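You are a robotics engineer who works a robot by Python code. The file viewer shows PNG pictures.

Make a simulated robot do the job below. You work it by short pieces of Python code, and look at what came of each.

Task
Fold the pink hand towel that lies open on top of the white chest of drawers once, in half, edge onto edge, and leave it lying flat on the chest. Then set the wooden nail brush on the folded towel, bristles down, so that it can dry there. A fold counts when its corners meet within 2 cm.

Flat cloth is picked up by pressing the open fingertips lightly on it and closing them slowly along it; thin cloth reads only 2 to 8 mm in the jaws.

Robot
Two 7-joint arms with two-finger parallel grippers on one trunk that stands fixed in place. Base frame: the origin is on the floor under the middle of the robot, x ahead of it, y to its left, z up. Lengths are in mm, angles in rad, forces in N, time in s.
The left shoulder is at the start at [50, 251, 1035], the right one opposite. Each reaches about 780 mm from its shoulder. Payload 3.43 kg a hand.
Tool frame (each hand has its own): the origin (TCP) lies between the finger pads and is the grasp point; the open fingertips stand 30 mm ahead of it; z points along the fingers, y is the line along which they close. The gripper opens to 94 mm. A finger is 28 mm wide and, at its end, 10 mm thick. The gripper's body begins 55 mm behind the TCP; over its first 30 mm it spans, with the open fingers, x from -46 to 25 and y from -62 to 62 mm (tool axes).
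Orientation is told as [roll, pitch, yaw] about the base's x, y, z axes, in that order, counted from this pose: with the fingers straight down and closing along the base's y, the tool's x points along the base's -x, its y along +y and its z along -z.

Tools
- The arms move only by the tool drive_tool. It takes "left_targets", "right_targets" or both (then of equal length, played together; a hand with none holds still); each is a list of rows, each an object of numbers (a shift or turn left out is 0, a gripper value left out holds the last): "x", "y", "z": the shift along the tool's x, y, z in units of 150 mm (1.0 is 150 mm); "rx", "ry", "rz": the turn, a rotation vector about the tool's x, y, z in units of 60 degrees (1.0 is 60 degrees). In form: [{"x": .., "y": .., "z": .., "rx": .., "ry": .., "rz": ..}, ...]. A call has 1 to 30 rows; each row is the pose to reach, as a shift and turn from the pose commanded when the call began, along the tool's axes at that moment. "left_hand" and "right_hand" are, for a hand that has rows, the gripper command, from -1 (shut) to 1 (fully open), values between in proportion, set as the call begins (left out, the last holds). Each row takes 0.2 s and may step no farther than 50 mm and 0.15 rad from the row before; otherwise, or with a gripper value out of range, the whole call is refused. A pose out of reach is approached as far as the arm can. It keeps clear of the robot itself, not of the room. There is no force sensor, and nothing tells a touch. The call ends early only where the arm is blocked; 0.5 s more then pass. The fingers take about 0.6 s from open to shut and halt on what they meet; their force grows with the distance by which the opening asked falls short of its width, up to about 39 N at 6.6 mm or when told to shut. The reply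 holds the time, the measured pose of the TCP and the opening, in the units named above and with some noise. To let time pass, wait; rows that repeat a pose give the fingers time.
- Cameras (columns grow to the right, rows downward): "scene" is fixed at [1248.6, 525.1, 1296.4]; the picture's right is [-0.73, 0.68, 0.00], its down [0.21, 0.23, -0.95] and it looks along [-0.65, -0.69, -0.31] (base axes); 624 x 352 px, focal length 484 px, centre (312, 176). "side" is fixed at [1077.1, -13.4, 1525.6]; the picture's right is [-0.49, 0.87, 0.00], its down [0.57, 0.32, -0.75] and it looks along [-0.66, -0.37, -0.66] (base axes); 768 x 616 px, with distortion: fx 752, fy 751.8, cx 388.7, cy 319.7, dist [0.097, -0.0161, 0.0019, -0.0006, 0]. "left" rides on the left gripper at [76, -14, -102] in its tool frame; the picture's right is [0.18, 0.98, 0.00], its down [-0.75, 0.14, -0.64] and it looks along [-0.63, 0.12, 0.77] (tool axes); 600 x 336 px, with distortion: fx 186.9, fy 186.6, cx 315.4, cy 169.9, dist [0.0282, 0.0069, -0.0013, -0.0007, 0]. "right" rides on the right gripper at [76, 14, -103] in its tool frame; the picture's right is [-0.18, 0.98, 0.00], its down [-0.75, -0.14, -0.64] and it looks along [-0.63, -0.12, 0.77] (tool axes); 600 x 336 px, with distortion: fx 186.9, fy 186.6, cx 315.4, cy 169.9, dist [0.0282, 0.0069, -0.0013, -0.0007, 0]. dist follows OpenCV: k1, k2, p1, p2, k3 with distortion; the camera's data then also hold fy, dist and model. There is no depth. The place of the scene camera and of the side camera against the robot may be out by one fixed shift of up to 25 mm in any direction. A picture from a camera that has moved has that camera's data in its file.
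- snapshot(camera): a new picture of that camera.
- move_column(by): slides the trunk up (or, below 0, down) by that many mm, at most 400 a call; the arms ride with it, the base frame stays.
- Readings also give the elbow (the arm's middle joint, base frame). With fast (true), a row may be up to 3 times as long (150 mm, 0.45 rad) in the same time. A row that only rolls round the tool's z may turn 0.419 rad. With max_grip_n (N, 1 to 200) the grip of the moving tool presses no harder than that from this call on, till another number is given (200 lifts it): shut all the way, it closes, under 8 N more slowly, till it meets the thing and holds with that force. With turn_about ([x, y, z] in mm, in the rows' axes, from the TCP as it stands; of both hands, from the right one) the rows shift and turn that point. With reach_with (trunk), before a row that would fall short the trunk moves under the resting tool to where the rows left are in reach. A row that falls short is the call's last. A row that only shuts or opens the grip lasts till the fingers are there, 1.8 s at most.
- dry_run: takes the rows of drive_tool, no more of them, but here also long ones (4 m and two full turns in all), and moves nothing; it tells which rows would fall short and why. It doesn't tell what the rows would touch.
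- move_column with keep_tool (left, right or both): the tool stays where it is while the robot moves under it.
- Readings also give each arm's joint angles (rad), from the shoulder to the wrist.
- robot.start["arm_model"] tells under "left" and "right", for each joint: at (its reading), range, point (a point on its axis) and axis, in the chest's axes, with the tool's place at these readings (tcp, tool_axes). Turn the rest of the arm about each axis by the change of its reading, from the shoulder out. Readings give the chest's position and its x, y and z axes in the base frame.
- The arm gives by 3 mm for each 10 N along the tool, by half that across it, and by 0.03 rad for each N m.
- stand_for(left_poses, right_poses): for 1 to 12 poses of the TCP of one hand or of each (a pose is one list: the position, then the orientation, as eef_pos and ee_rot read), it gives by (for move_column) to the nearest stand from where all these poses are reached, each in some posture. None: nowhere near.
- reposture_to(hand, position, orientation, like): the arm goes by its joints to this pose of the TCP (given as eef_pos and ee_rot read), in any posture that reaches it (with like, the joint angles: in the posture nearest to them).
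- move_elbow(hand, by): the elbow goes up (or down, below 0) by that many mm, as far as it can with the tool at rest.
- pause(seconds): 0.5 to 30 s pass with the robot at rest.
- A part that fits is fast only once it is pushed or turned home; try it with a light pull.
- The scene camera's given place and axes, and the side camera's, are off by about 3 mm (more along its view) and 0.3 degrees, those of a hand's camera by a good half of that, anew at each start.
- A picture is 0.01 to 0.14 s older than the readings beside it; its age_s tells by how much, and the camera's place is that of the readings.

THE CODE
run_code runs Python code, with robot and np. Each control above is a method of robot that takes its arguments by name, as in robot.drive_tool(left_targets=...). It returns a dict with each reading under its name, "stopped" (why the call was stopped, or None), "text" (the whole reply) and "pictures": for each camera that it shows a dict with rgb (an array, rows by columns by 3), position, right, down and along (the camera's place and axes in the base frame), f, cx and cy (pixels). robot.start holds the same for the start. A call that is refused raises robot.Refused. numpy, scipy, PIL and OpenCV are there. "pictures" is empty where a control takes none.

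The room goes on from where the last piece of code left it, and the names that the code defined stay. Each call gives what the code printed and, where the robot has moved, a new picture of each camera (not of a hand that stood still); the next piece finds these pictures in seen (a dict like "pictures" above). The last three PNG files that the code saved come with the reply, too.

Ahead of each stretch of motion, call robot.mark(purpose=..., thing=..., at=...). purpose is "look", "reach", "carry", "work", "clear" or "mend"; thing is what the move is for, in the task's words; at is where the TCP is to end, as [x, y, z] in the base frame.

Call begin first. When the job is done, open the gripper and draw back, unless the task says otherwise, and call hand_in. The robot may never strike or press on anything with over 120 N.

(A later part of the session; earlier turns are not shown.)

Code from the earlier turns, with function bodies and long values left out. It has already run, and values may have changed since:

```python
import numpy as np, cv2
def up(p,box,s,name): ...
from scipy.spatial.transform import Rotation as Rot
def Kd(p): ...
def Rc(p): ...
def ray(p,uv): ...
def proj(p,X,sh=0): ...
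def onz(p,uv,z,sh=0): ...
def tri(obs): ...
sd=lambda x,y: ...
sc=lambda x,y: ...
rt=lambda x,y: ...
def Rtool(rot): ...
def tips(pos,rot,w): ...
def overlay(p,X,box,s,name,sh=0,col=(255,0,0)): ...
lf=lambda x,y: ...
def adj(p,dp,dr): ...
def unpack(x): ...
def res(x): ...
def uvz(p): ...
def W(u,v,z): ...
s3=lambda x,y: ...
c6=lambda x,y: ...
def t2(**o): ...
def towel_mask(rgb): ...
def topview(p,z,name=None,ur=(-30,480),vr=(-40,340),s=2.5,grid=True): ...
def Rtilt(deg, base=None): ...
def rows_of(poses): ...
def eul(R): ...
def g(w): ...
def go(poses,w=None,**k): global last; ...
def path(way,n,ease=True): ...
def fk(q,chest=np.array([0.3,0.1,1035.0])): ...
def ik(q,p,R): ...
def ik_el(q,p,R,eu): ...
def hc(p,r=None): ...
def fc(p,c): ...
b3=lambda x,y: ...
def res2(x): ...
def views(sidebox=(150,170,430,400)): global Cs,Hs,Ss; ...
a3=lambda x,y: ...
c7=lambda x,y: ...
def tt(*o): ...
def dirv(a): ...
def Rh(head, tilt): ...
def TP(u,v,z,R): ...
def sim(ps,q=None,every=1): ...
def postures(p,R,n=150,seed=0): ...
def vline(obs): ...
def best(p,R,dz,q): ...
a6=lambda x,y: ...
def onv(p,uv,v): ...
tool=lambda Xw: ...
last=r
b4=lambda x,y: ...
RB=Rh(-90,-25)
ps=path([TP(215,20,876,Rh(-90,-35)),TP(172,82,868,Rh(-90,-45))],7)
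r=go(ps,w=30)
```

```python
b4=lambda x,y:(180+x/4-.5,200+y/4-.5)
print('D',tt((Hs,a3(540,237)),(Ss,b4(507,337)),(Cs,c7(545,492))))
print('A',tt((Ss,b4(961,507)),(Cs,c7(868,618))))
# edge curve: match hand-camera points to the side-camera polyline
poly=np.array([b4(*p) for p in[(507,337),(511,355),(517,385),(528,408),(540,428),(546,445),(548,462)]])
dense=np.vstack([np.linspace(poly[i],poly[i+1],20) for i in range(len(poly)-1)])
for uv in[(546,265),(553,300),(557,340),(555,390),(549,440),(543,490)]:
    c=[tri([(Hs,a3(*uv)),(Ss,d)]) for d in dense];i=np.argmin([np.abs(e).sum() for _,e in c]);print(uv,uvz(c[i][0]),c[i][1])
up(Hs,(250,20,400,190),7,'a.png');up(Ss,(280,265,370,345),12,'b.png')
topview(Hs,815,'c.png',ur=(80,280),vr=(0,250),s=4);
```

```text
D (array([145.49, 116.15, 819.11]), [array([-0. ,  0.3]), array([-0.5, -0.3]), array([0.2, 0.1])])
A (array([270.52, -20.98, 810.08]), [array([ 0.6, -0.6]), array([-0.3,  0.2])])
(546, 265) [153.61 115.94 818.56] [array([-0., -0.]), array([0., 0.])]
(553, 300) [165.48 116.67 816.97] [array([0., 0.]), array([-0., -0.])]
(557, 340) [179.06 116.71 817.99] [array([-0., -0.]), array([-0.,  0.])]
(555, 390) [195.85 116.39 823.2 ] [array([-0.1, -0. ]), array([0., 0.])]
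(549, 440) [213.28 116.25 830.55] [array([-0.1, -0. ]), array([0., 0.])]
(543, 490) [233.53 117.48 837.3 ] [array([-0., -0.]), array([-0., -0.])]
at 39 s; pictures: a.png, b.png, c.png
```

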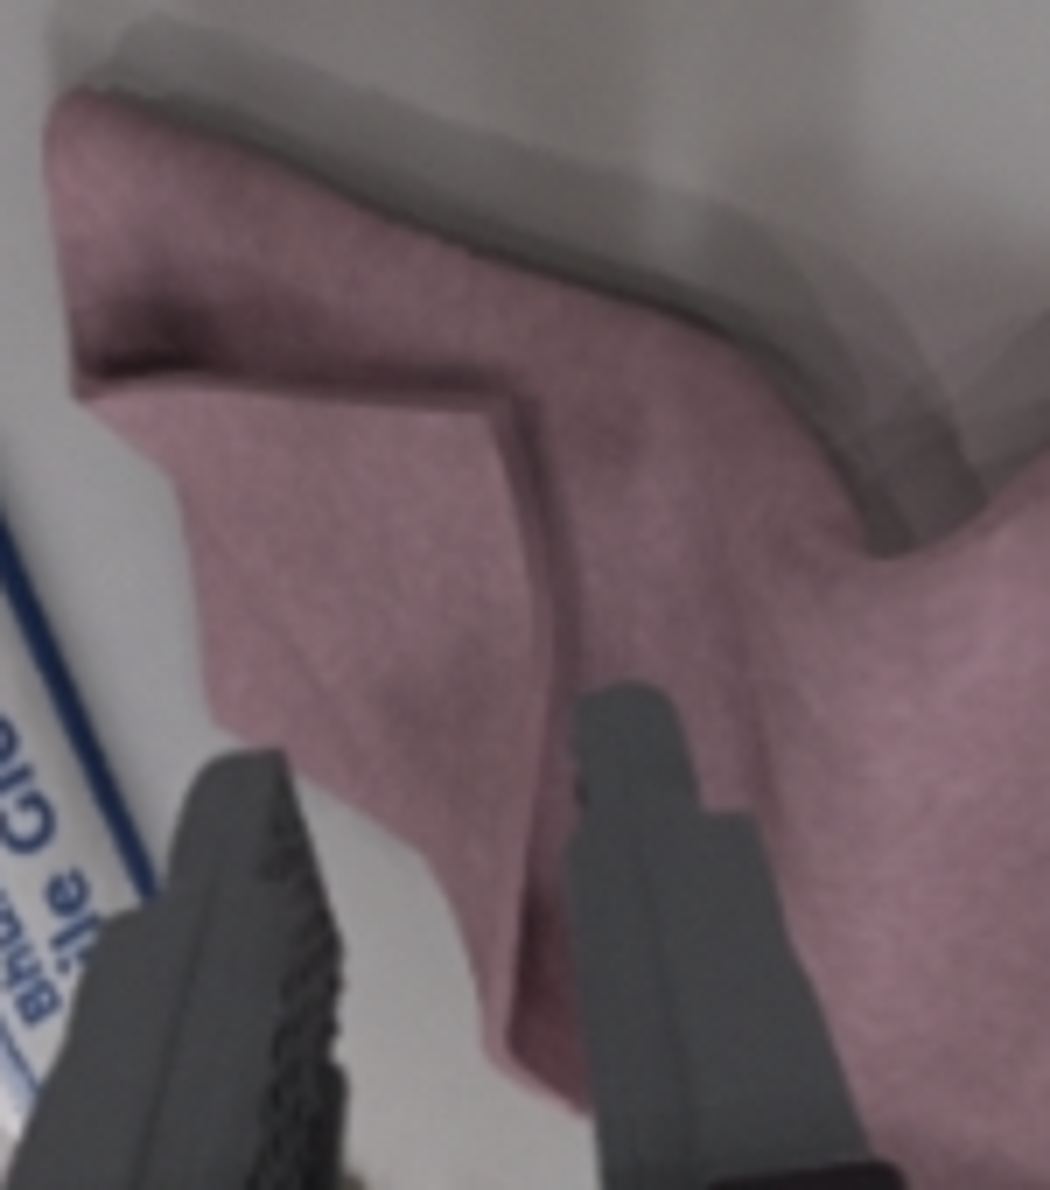

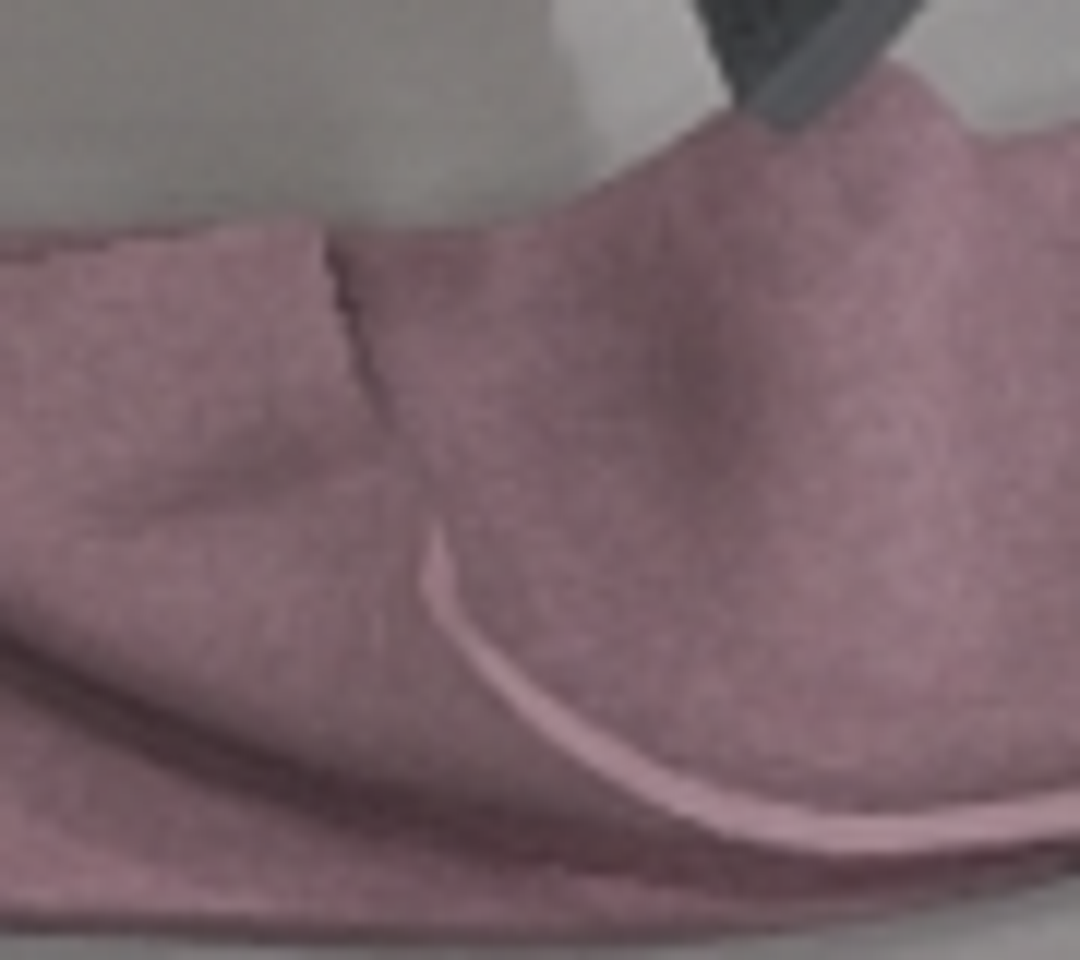

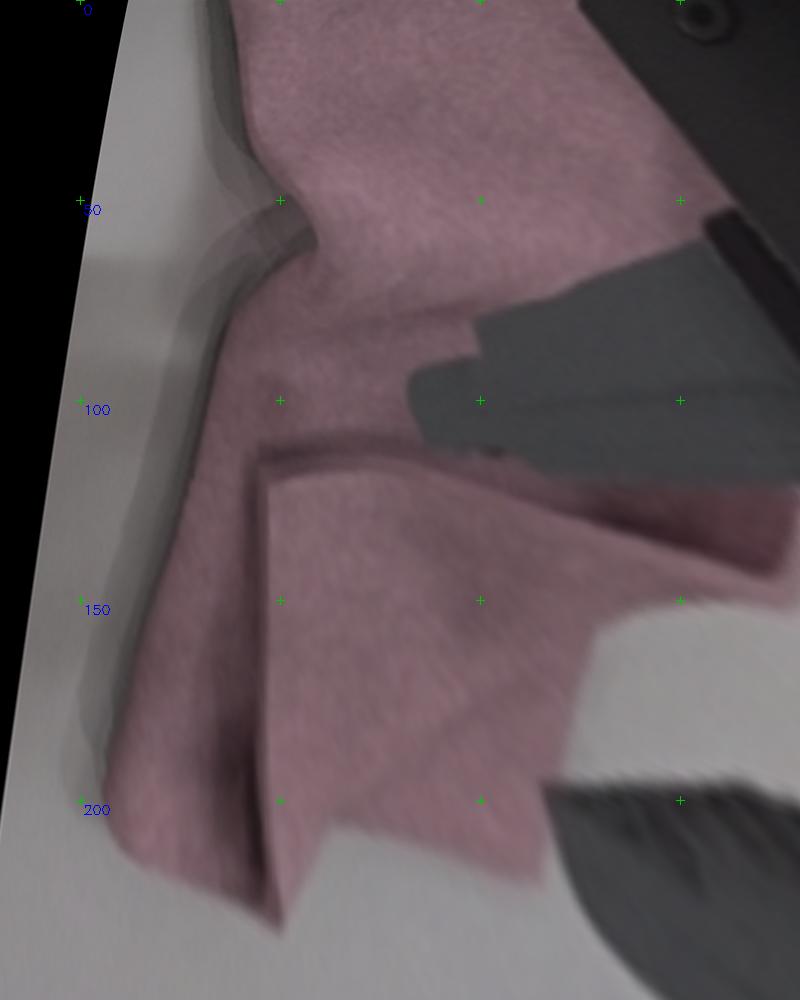

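```python
RD=Rh(-90,-45)
ps=path([TP(210,102,845,RD),TP(219,118,832,RD),TP(216,137,830.5,RD)],8)
r=go(ps);print(r['right_joint angles'])
views((180,200,460,400));up(Hs,(230,20,410,200),6,'a.png')
```

```text
max step 15.6 0.0
t 40.5 tcp [215.69 114.79 853.2 ] err [-0.31 -0.99  1.49] rot err [-0.07  0.18  0.11] w 29.4 elbow [ -12.03  -90.65 1150.5 ] chest z 1033.5
[-0.36, 2.035, -0.082, 2.126, 0.785, -1.007, 0.333]
at 41 s; pictures: scene, right, side, b.png, c.png, a.png
```

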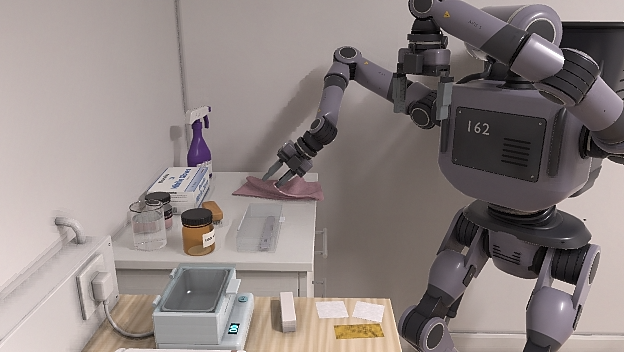

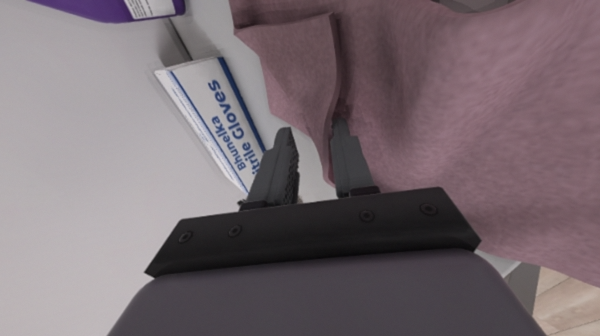

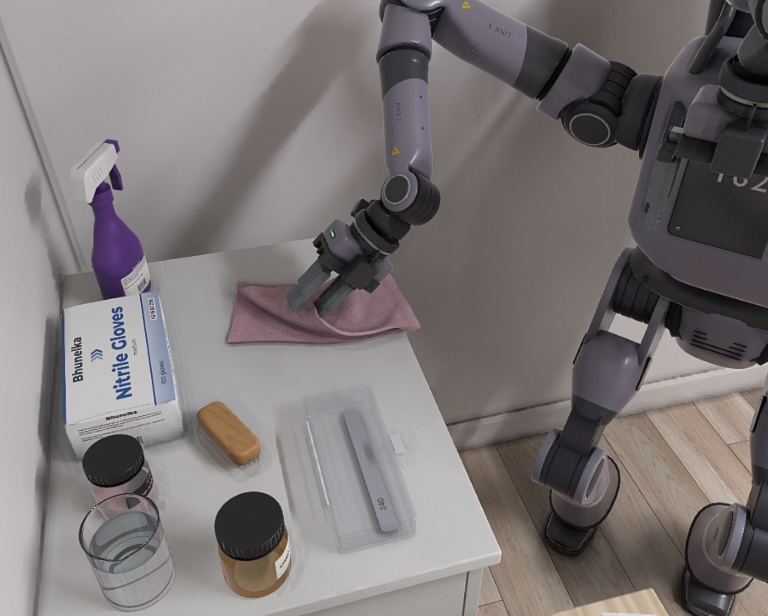

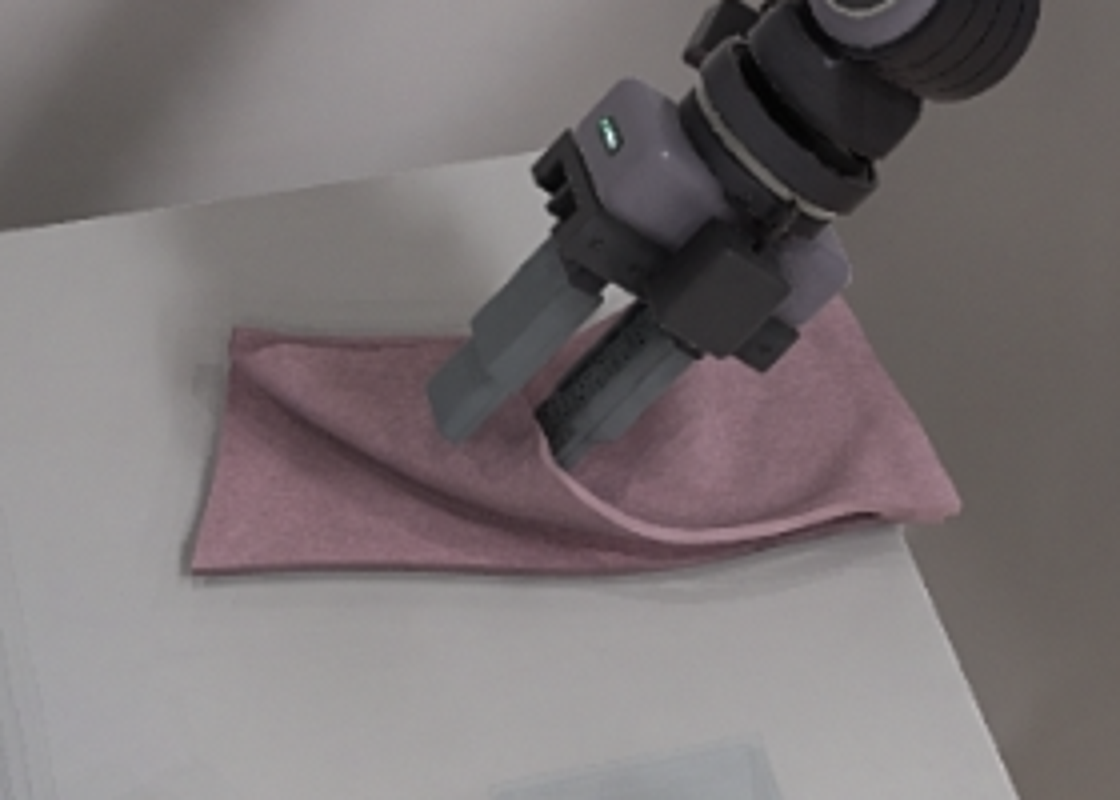

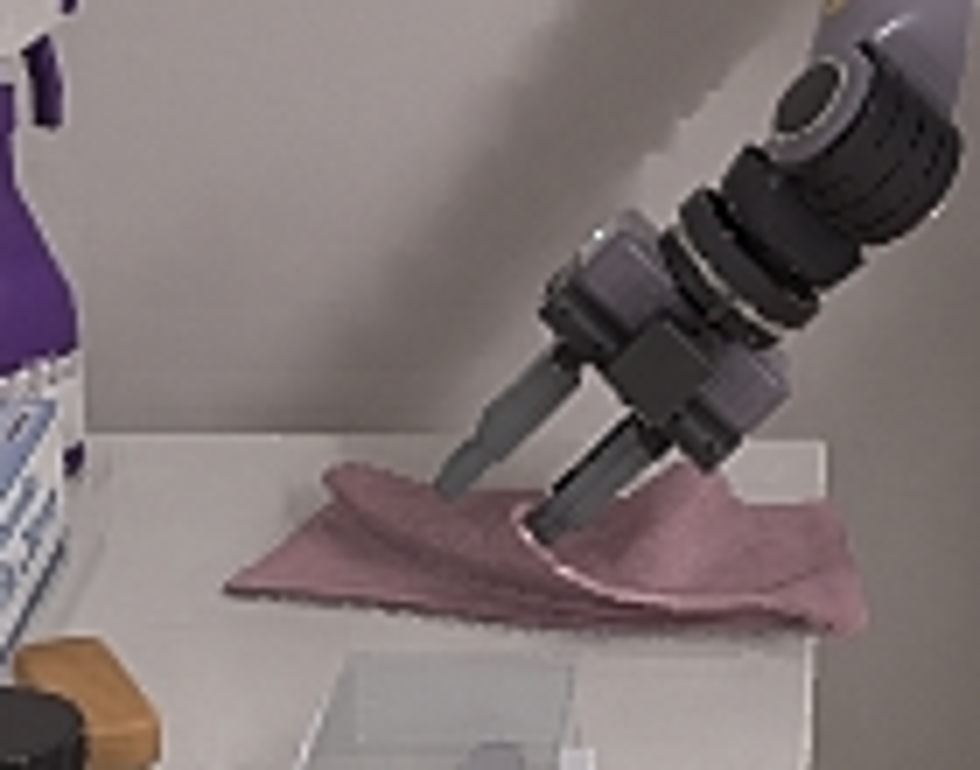

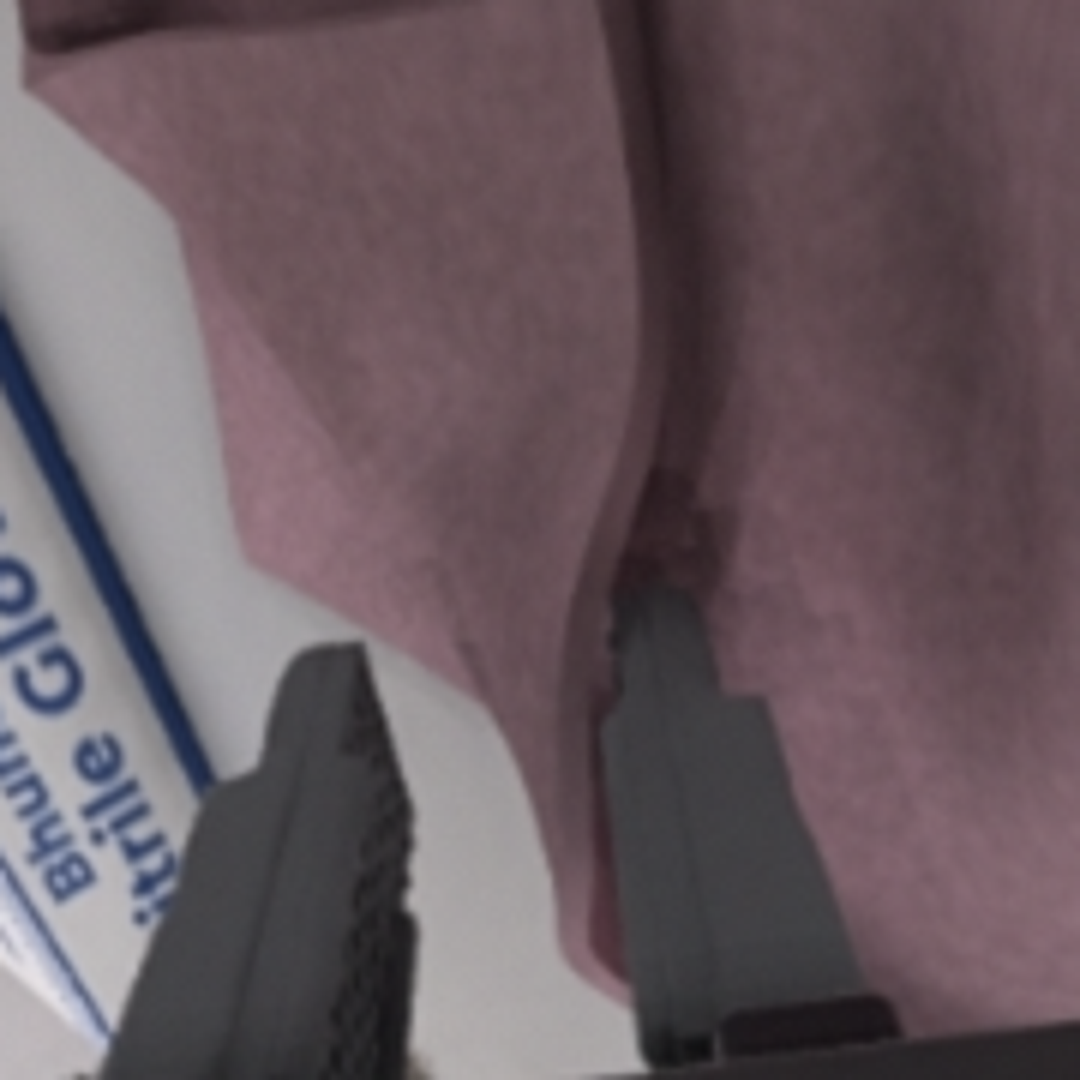

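```python
ps=path([TP(200,140,829.5,RD),TP(178,141,829.5,RD)],6)
r=go(ps);print(r['right_joint angles'])
views((180,200,460,400));up(Hs,(230,20,410,200),6,'a.png')
```

```text
max step 8.3 0.0
t 42.0 tcp [179.73 121.52 852.3 ] err [1.73 1.73 1.59] rot err [-0.03  0.22  0.17] w 29.4 elbow [ -34.83 -110.58 1157.6 ] chest z 1033.5
[-0.136, 2.037, -0.351, 2.136, 0.749, -0.908, 0.302]
at 42 s; pictures: scene, right, side, b.png, c.png, a.png
```

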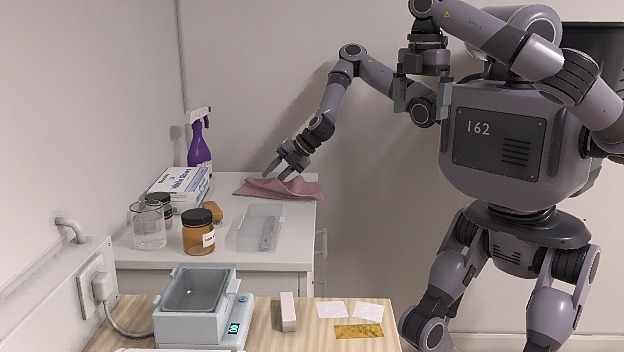

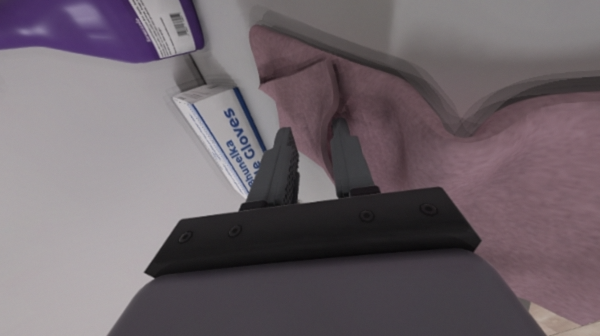

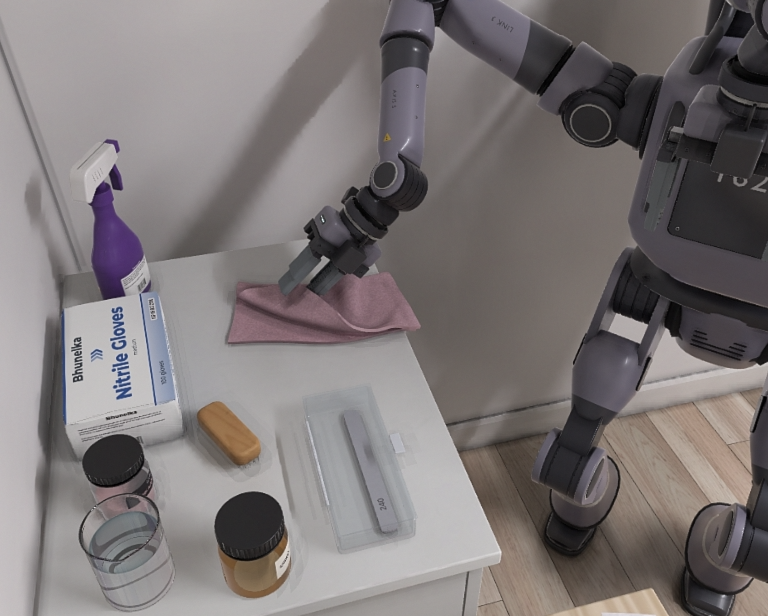

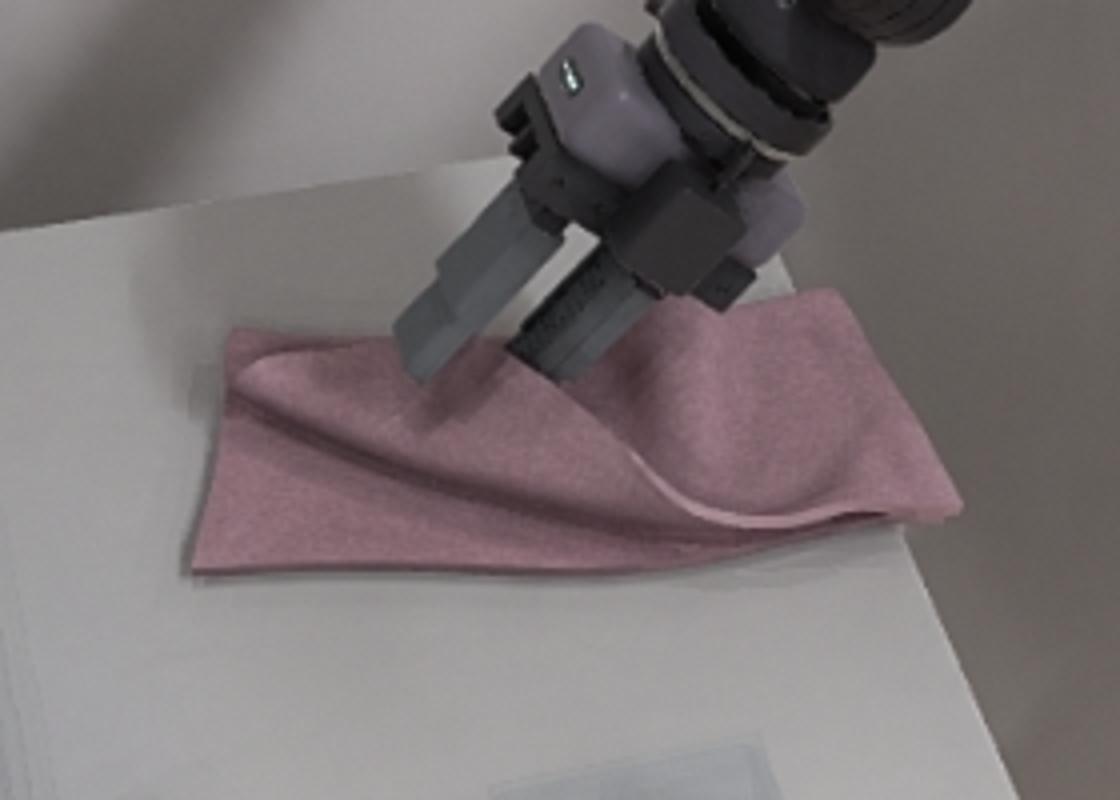

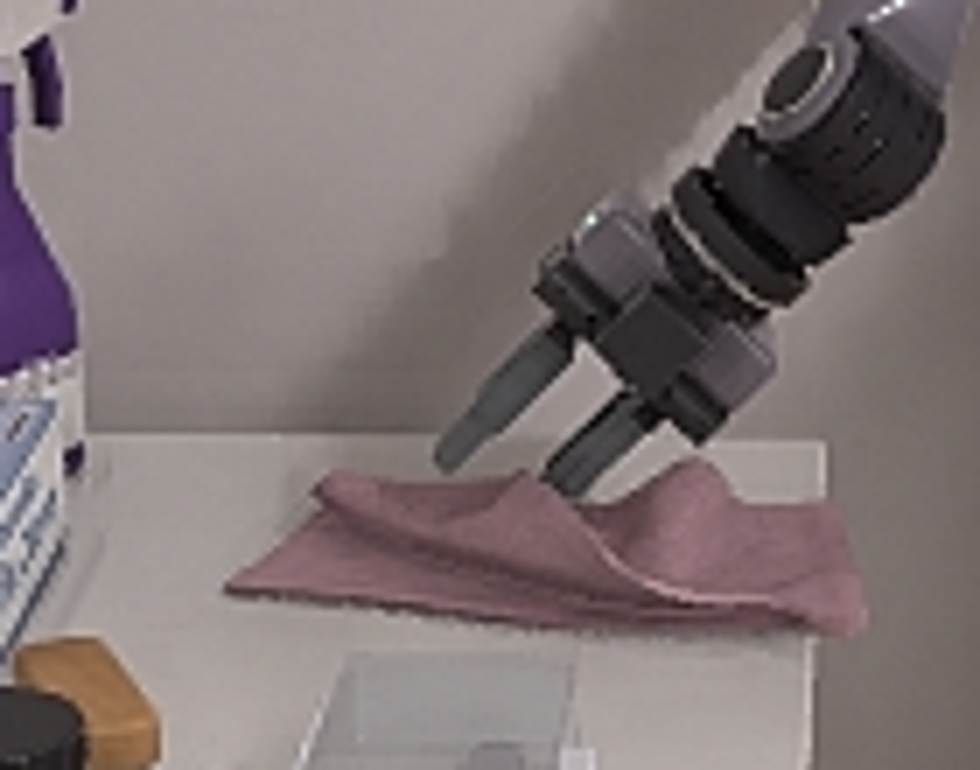

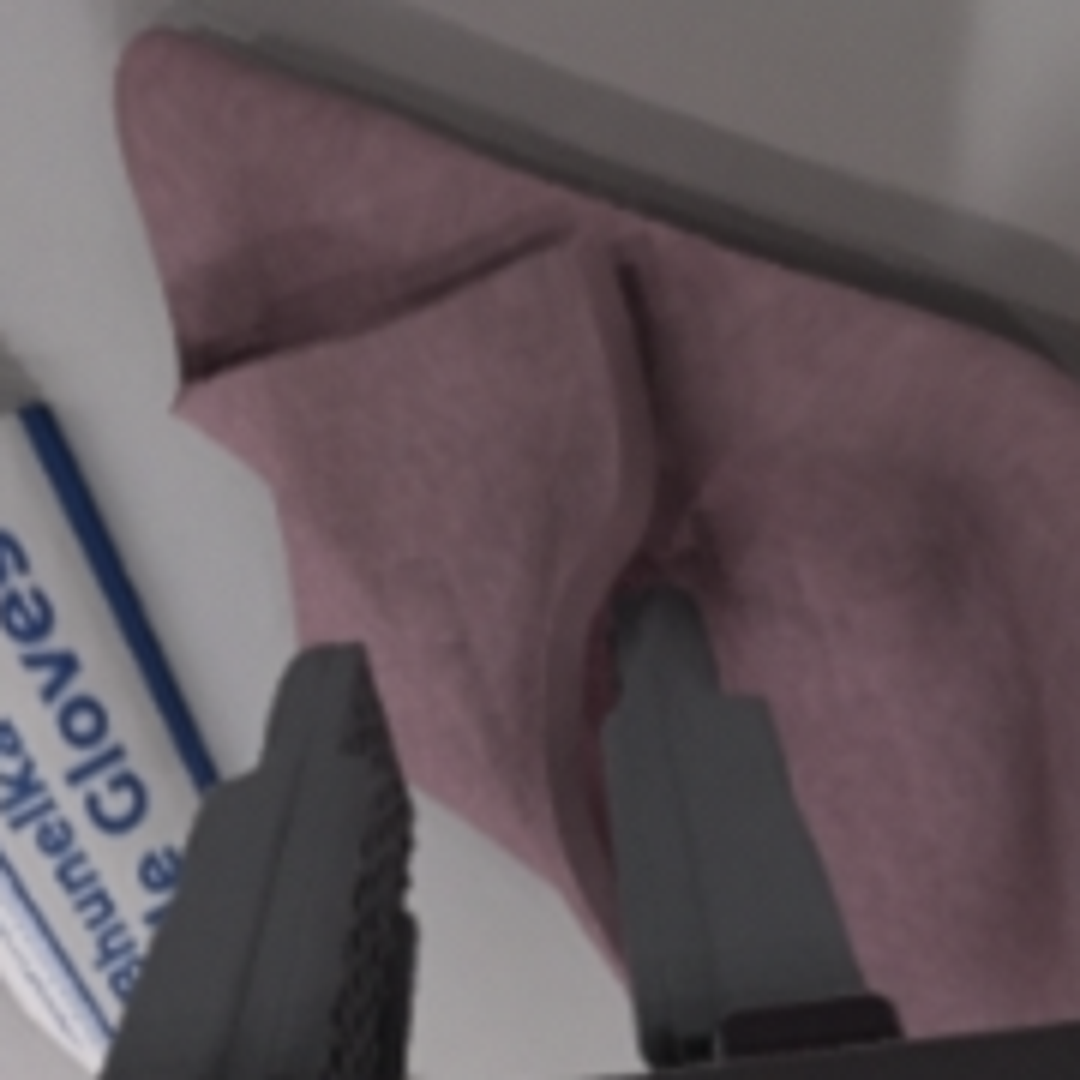

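```python
a6=lambda x,y:(230+x/6-.5,20+y/6-.5)
Rm=Rtool(last['right_ee_rot']);pm=np.array(last['right_eef_pos'])
print('corner',[(uvz(onz(Hs,a6(592,225),z)),tool(onz(Hs,a6(592,225),z))) for z in(815,819)])
def curve(hpts,spts,f=a6):
    poly=np.array(spts);dense=np.vstack([np.linspace(poly[i],poly[i+1],30) for i in range(len(poly)-1)])
    for uv in hpts:
        c=[tri([(Hs,f(*uv)),(Ss,d)]) for d in dense];i=np.argmin([np.abs(e).sum() for _,e in c]);print(uv,uvz(c[i][0]),'tool',tool(c[i][0]),np.abs(c[i][1]).sum().round(1))
curve([(615,480),(575,570),(548,660),(545,770),(560,860)],[b4(*p) for p in[(480,335),(505,347),(555,385),(600,425),(635,455)]])
print('peak',tt((Ss,b4(490,337)),(Cs,c7(524,470))))
up(Ss,(270,250,360,330),12,'b.png')
```

```text
corner [(array([128.54, 129.95, 815.  ]), array([51.1 , 20.55, 32.39])), (array([127.61, 126.2 , 819.  ]), array([52.03, 20.39, 26.91]))]
(615, 480) [150.43 123.24 823.15] tool [29.21 19.47 21.88] 0.2
(575, 570) [158.03 124.74 829.65] tool [21.64 13.78 18.33] 0.0
(548, 660) [166.19 125.14 835.59] tool [13.5   9.27 14.4 ] 0.1
(545, 770) [177.09 122.81 841.06] tool [2.61 7.03 8.88] 0.0
(560, 860) [186.9  119.73 844.21] tool [-7.21  6.94  4.47] 0.4
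peak (array([164.96, 123.8 , 835.54]), [array([ 0.2, -0.2]), array([-0.1,  0.1])])
at 42 s; pictures: b.png
```

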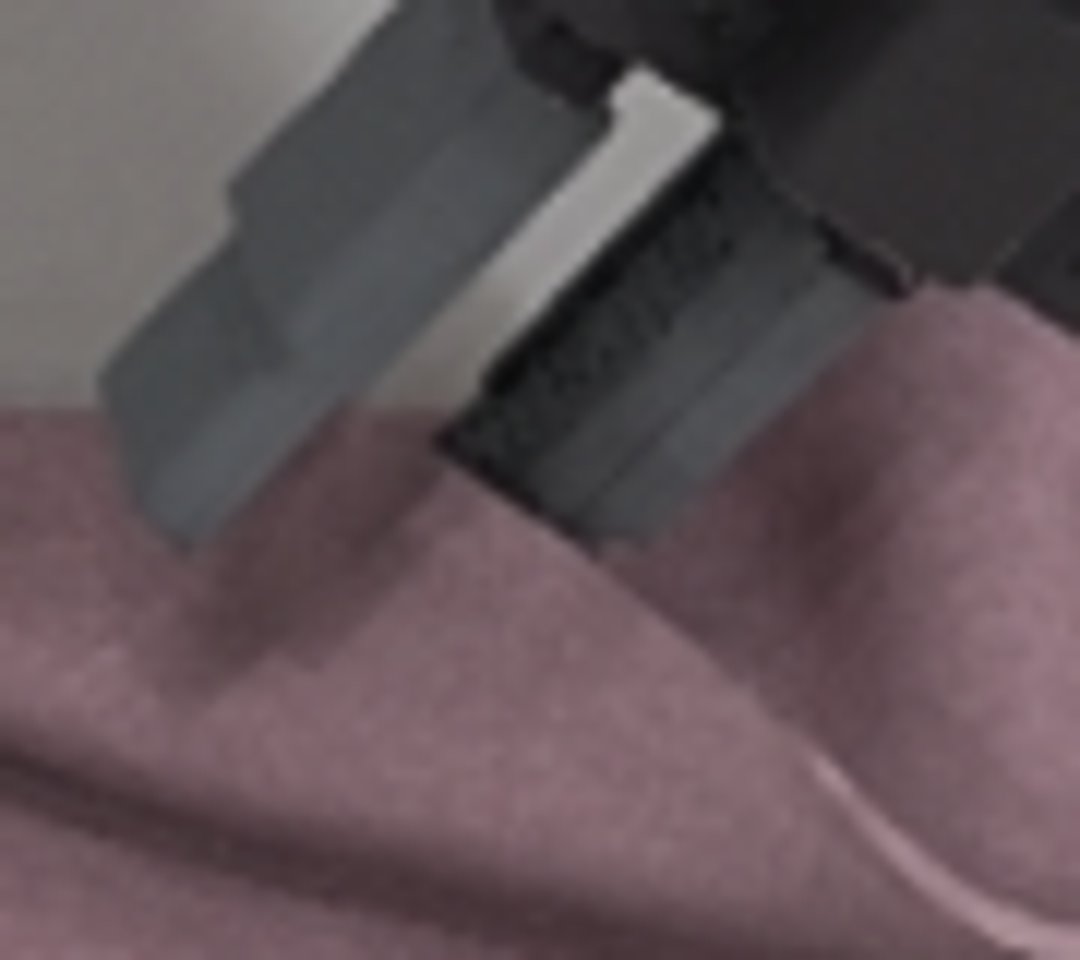

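```python
robot.mark(purpose='work',thing='pink hand towel: lay the back top corner on the corner below',at=[float(x) for x in TP(218,182,816,Rh(-165,20))[0]])
r=go([TP(177,139,828.5,RD)],w=0)
views((180,200,460,400));up(Hs,(230,20,410,200),6,'a.png')
Rm=Rtool(last['right_ee_rot']);pm=np.array(last['right_eef_pos'])
ps=path([TP(188,141,848,Rh(-105,-28)),TP(204,154,855,Rh(-130,-5)),TP(215,171,841,Rh(-155,13)),TP(217,179,825,Rh(-165,20))],19)
sim(ps,every=3)
print(robot.dry_run(right_targets=rows_of(ps))['text'])
```

```text
t 42.8 tcp [177.41 118.04 851.6 ] err [0.41 0.25 1.89] rot err [0.06 0.14 0.05] w 2.7 elbow [ -32.85 -111.14 1157.5 ] chest z 1033.5
max step 7.5 0.128
tip [178.07 139.03 831.26] wrist [174.39 -11.47 991.69] el [ -32.75 -112.58 1165.39] [-0.12  2.06 -0.38  2.13  0.79 -0.86  0.26]
tip [183.73 139.87 843.09] wrist [ 164.91   17.45 1024.91] el [  -9.   -124.76 1206.13] [-0.14  2.23 -0.4   2.03  1.22 -0.59 -0.13]
tip [192.36 143.76 851.05] wrist [ 165.45   67.95 1055.82] el [  -5.03 -115.95 1198.73] [-0.19  2.2  -0.28  1.81  1.89 -0.69 -0.97]
tip [202.94 153.1  855.01] wrist [ 188.25  132.45 1073.55] el [  19.71  -81.96 1168.06] [-0.49  2.14  0.07  1.47  2.14 -1.08 -1.51]
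tip [211.21 164.12 848.88] wrist [ 231.07  173.66 1067.78] el [  80.84  -56.35 1156.26] [-0.8   2.27  0.26  1.18  2.25 -1.3  -1.88]
tip [215.76 173.34 837.61] wrist [ 268.6   194.37 1050.13] el [ 129.8   -43.48 1136.55] [-1.01  2.39  0.33  0.97  2.27 -1.43 -2.14]
tip [217. 179. 825.] wrist [ 289.67  198.47 1031.74] el [ 153.88  -39.54 1122.39] [-1.11  2.45  0.34  0.89  2.25 -1.46 -2.26]
every row is in reach
at 43 s; pictures: scene, right, side, b.png, c.png, a.png
```

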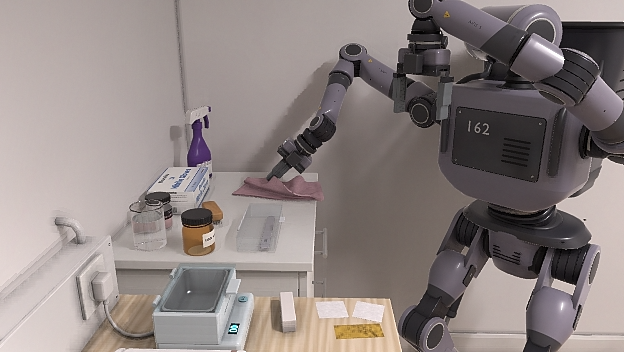

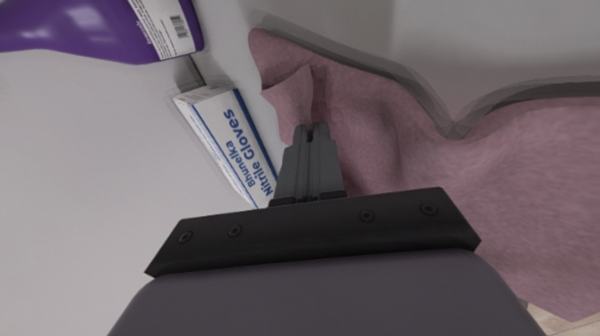

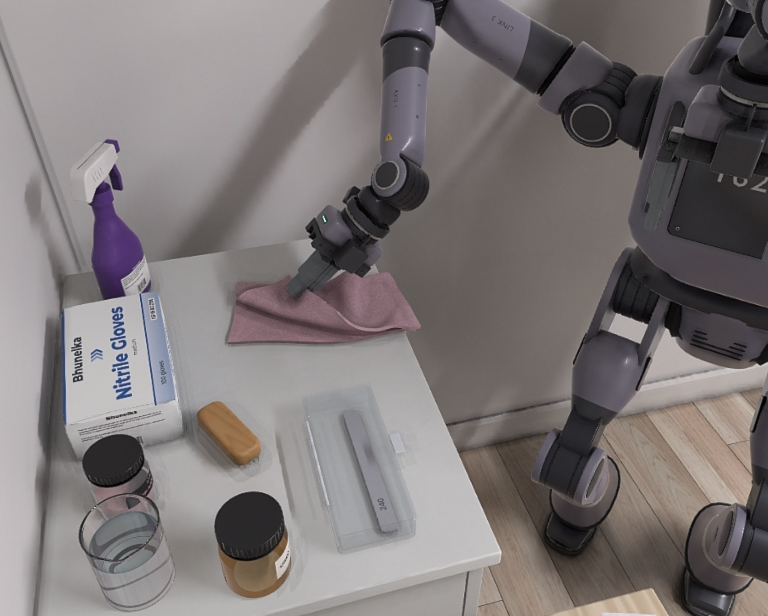

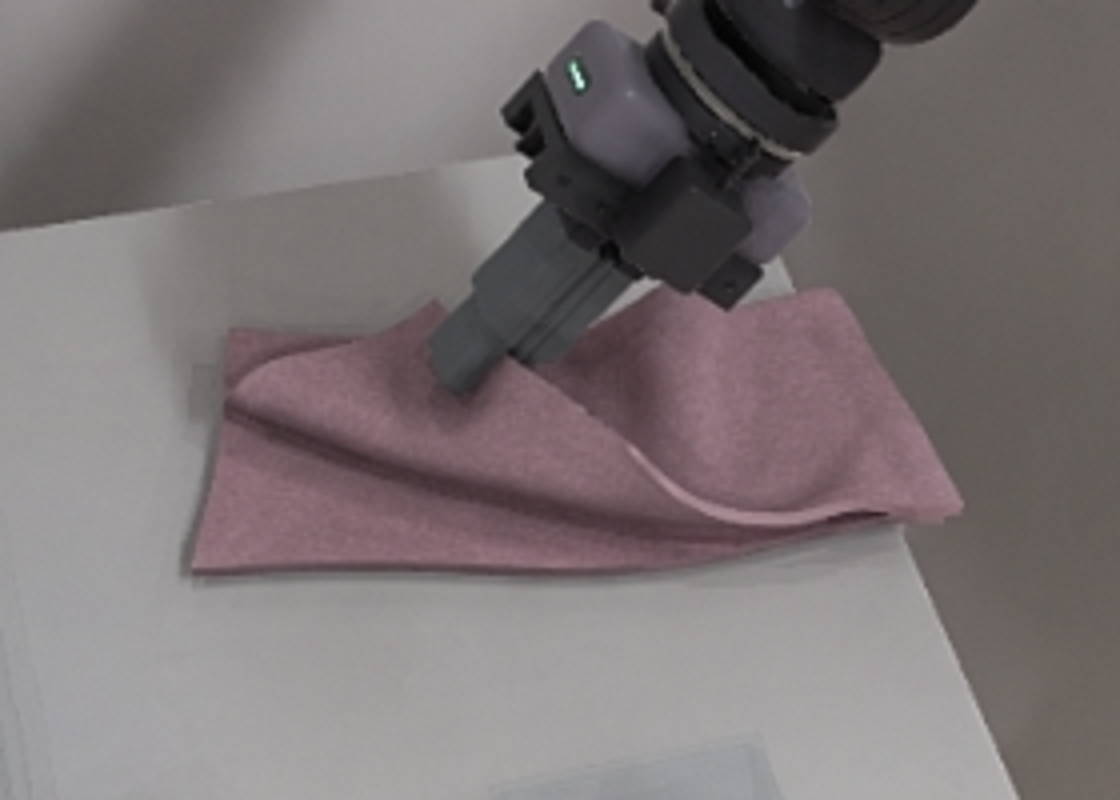

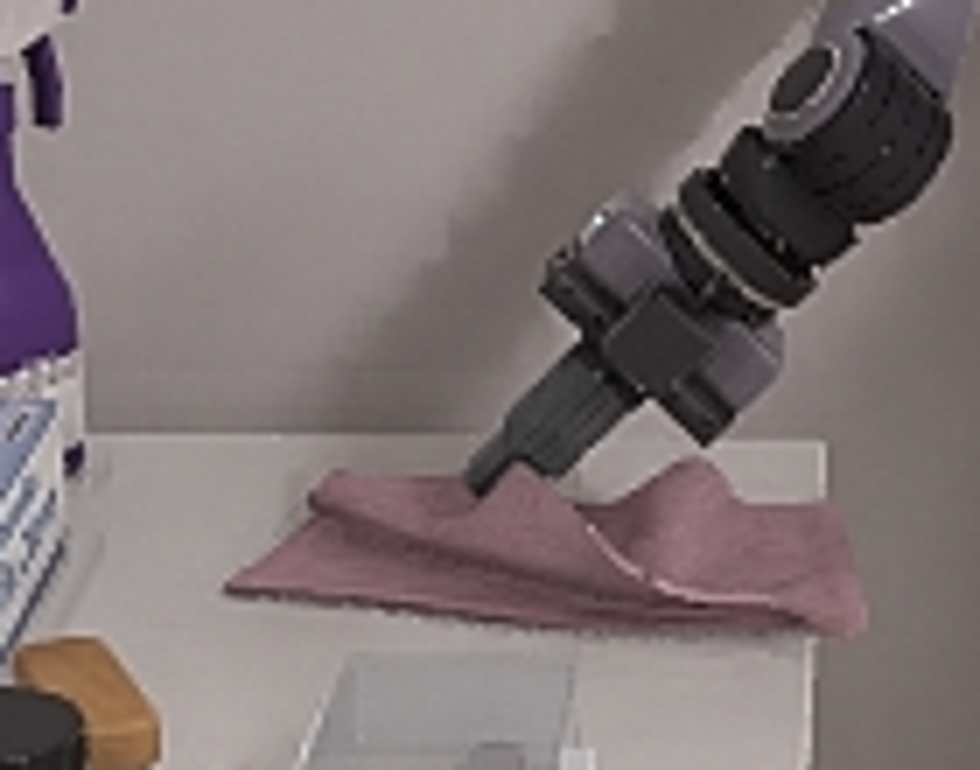

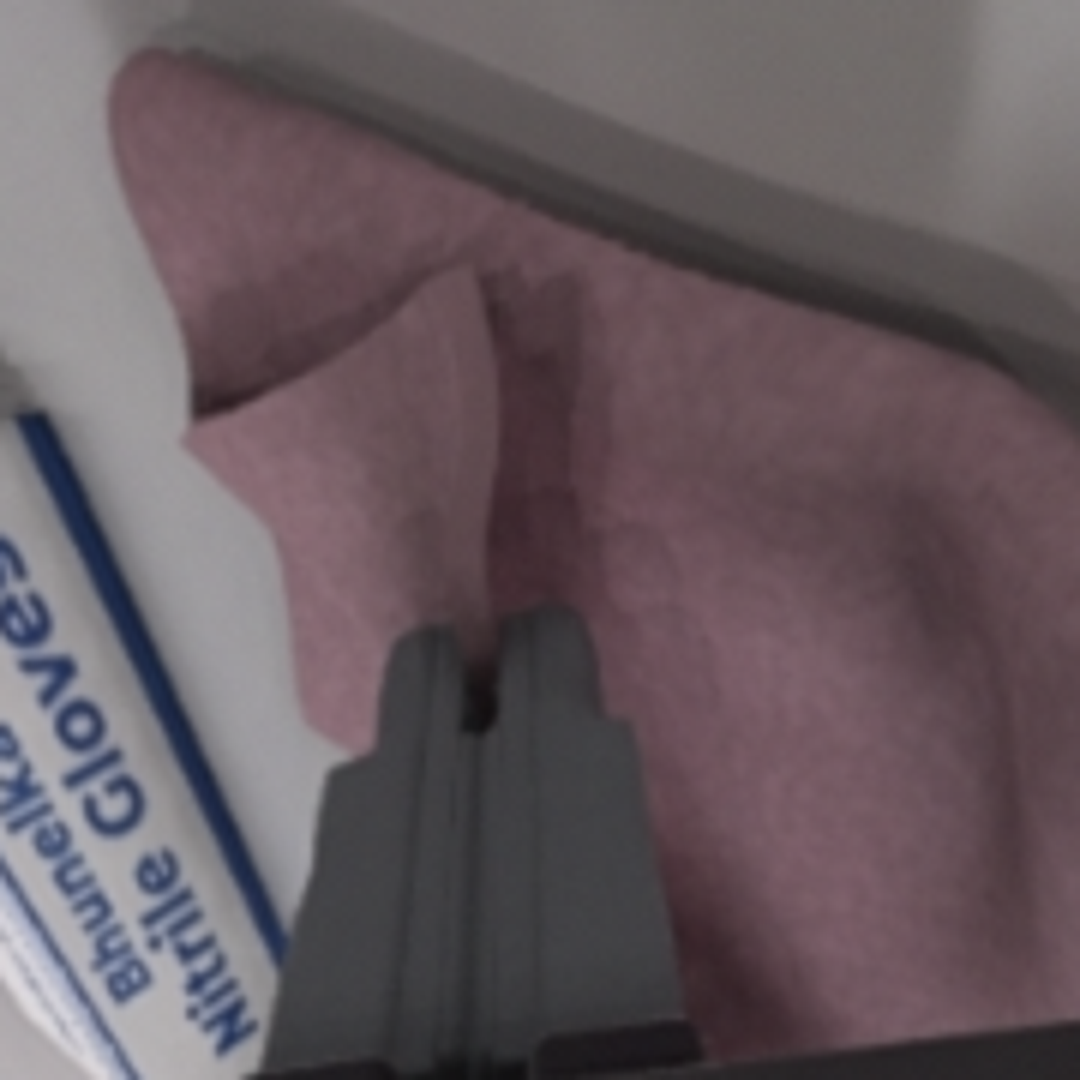

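```python
Xc,e=tri([(Hs,a6(470,265)),(Ss,b4(436,298))]);print(uvz(Xc),tool(Xc),e)
def Rhp(head,tilt,pitch):   # pitch>0 swings the fingers toward the tool's +x
    return Rh(head,tilt)@Rot.from_euler('y',np.radians(pitch)).as_matrix()
RE=Rhp(-165,18,15)
ps=path([TP(188,142,849,Rhp(-105,-28,6)),TP(204,156,857,Rhp(-130,-5,12)),TP(215,174,843,Rhp(-155,12,15)),TP(217,183,827,RE)],19)
d=robot.dry_run(right_targets=rows_of(ps))['text'];print(d)
if 'every row' in d:
    r=go(ps);print(r['right_joint angles'])
    views((180,200,460,400))
```

```text
[126.49 136.57 825.52] [50.91  5.33 31.56] [array([-2.4, -1. ]), array([0.8, 0.7])]
max step 7.1 0.125
every row is in reach
t 47.1 tcp [228.41 178.15 854.4 ] err [ 0.75  0.34 -0.16] rot err [-0.05 -0.06 -0.26] w 2.6 elbow [ 119.96  -49.88 1152.6 ] chest z 1035.4
[-0.925, 2.379, 0.316, 1.262, 1.922, -1.251, -1.972]
at 47 s; pictures: scene, right, side, a.png, b.png, c.png
```

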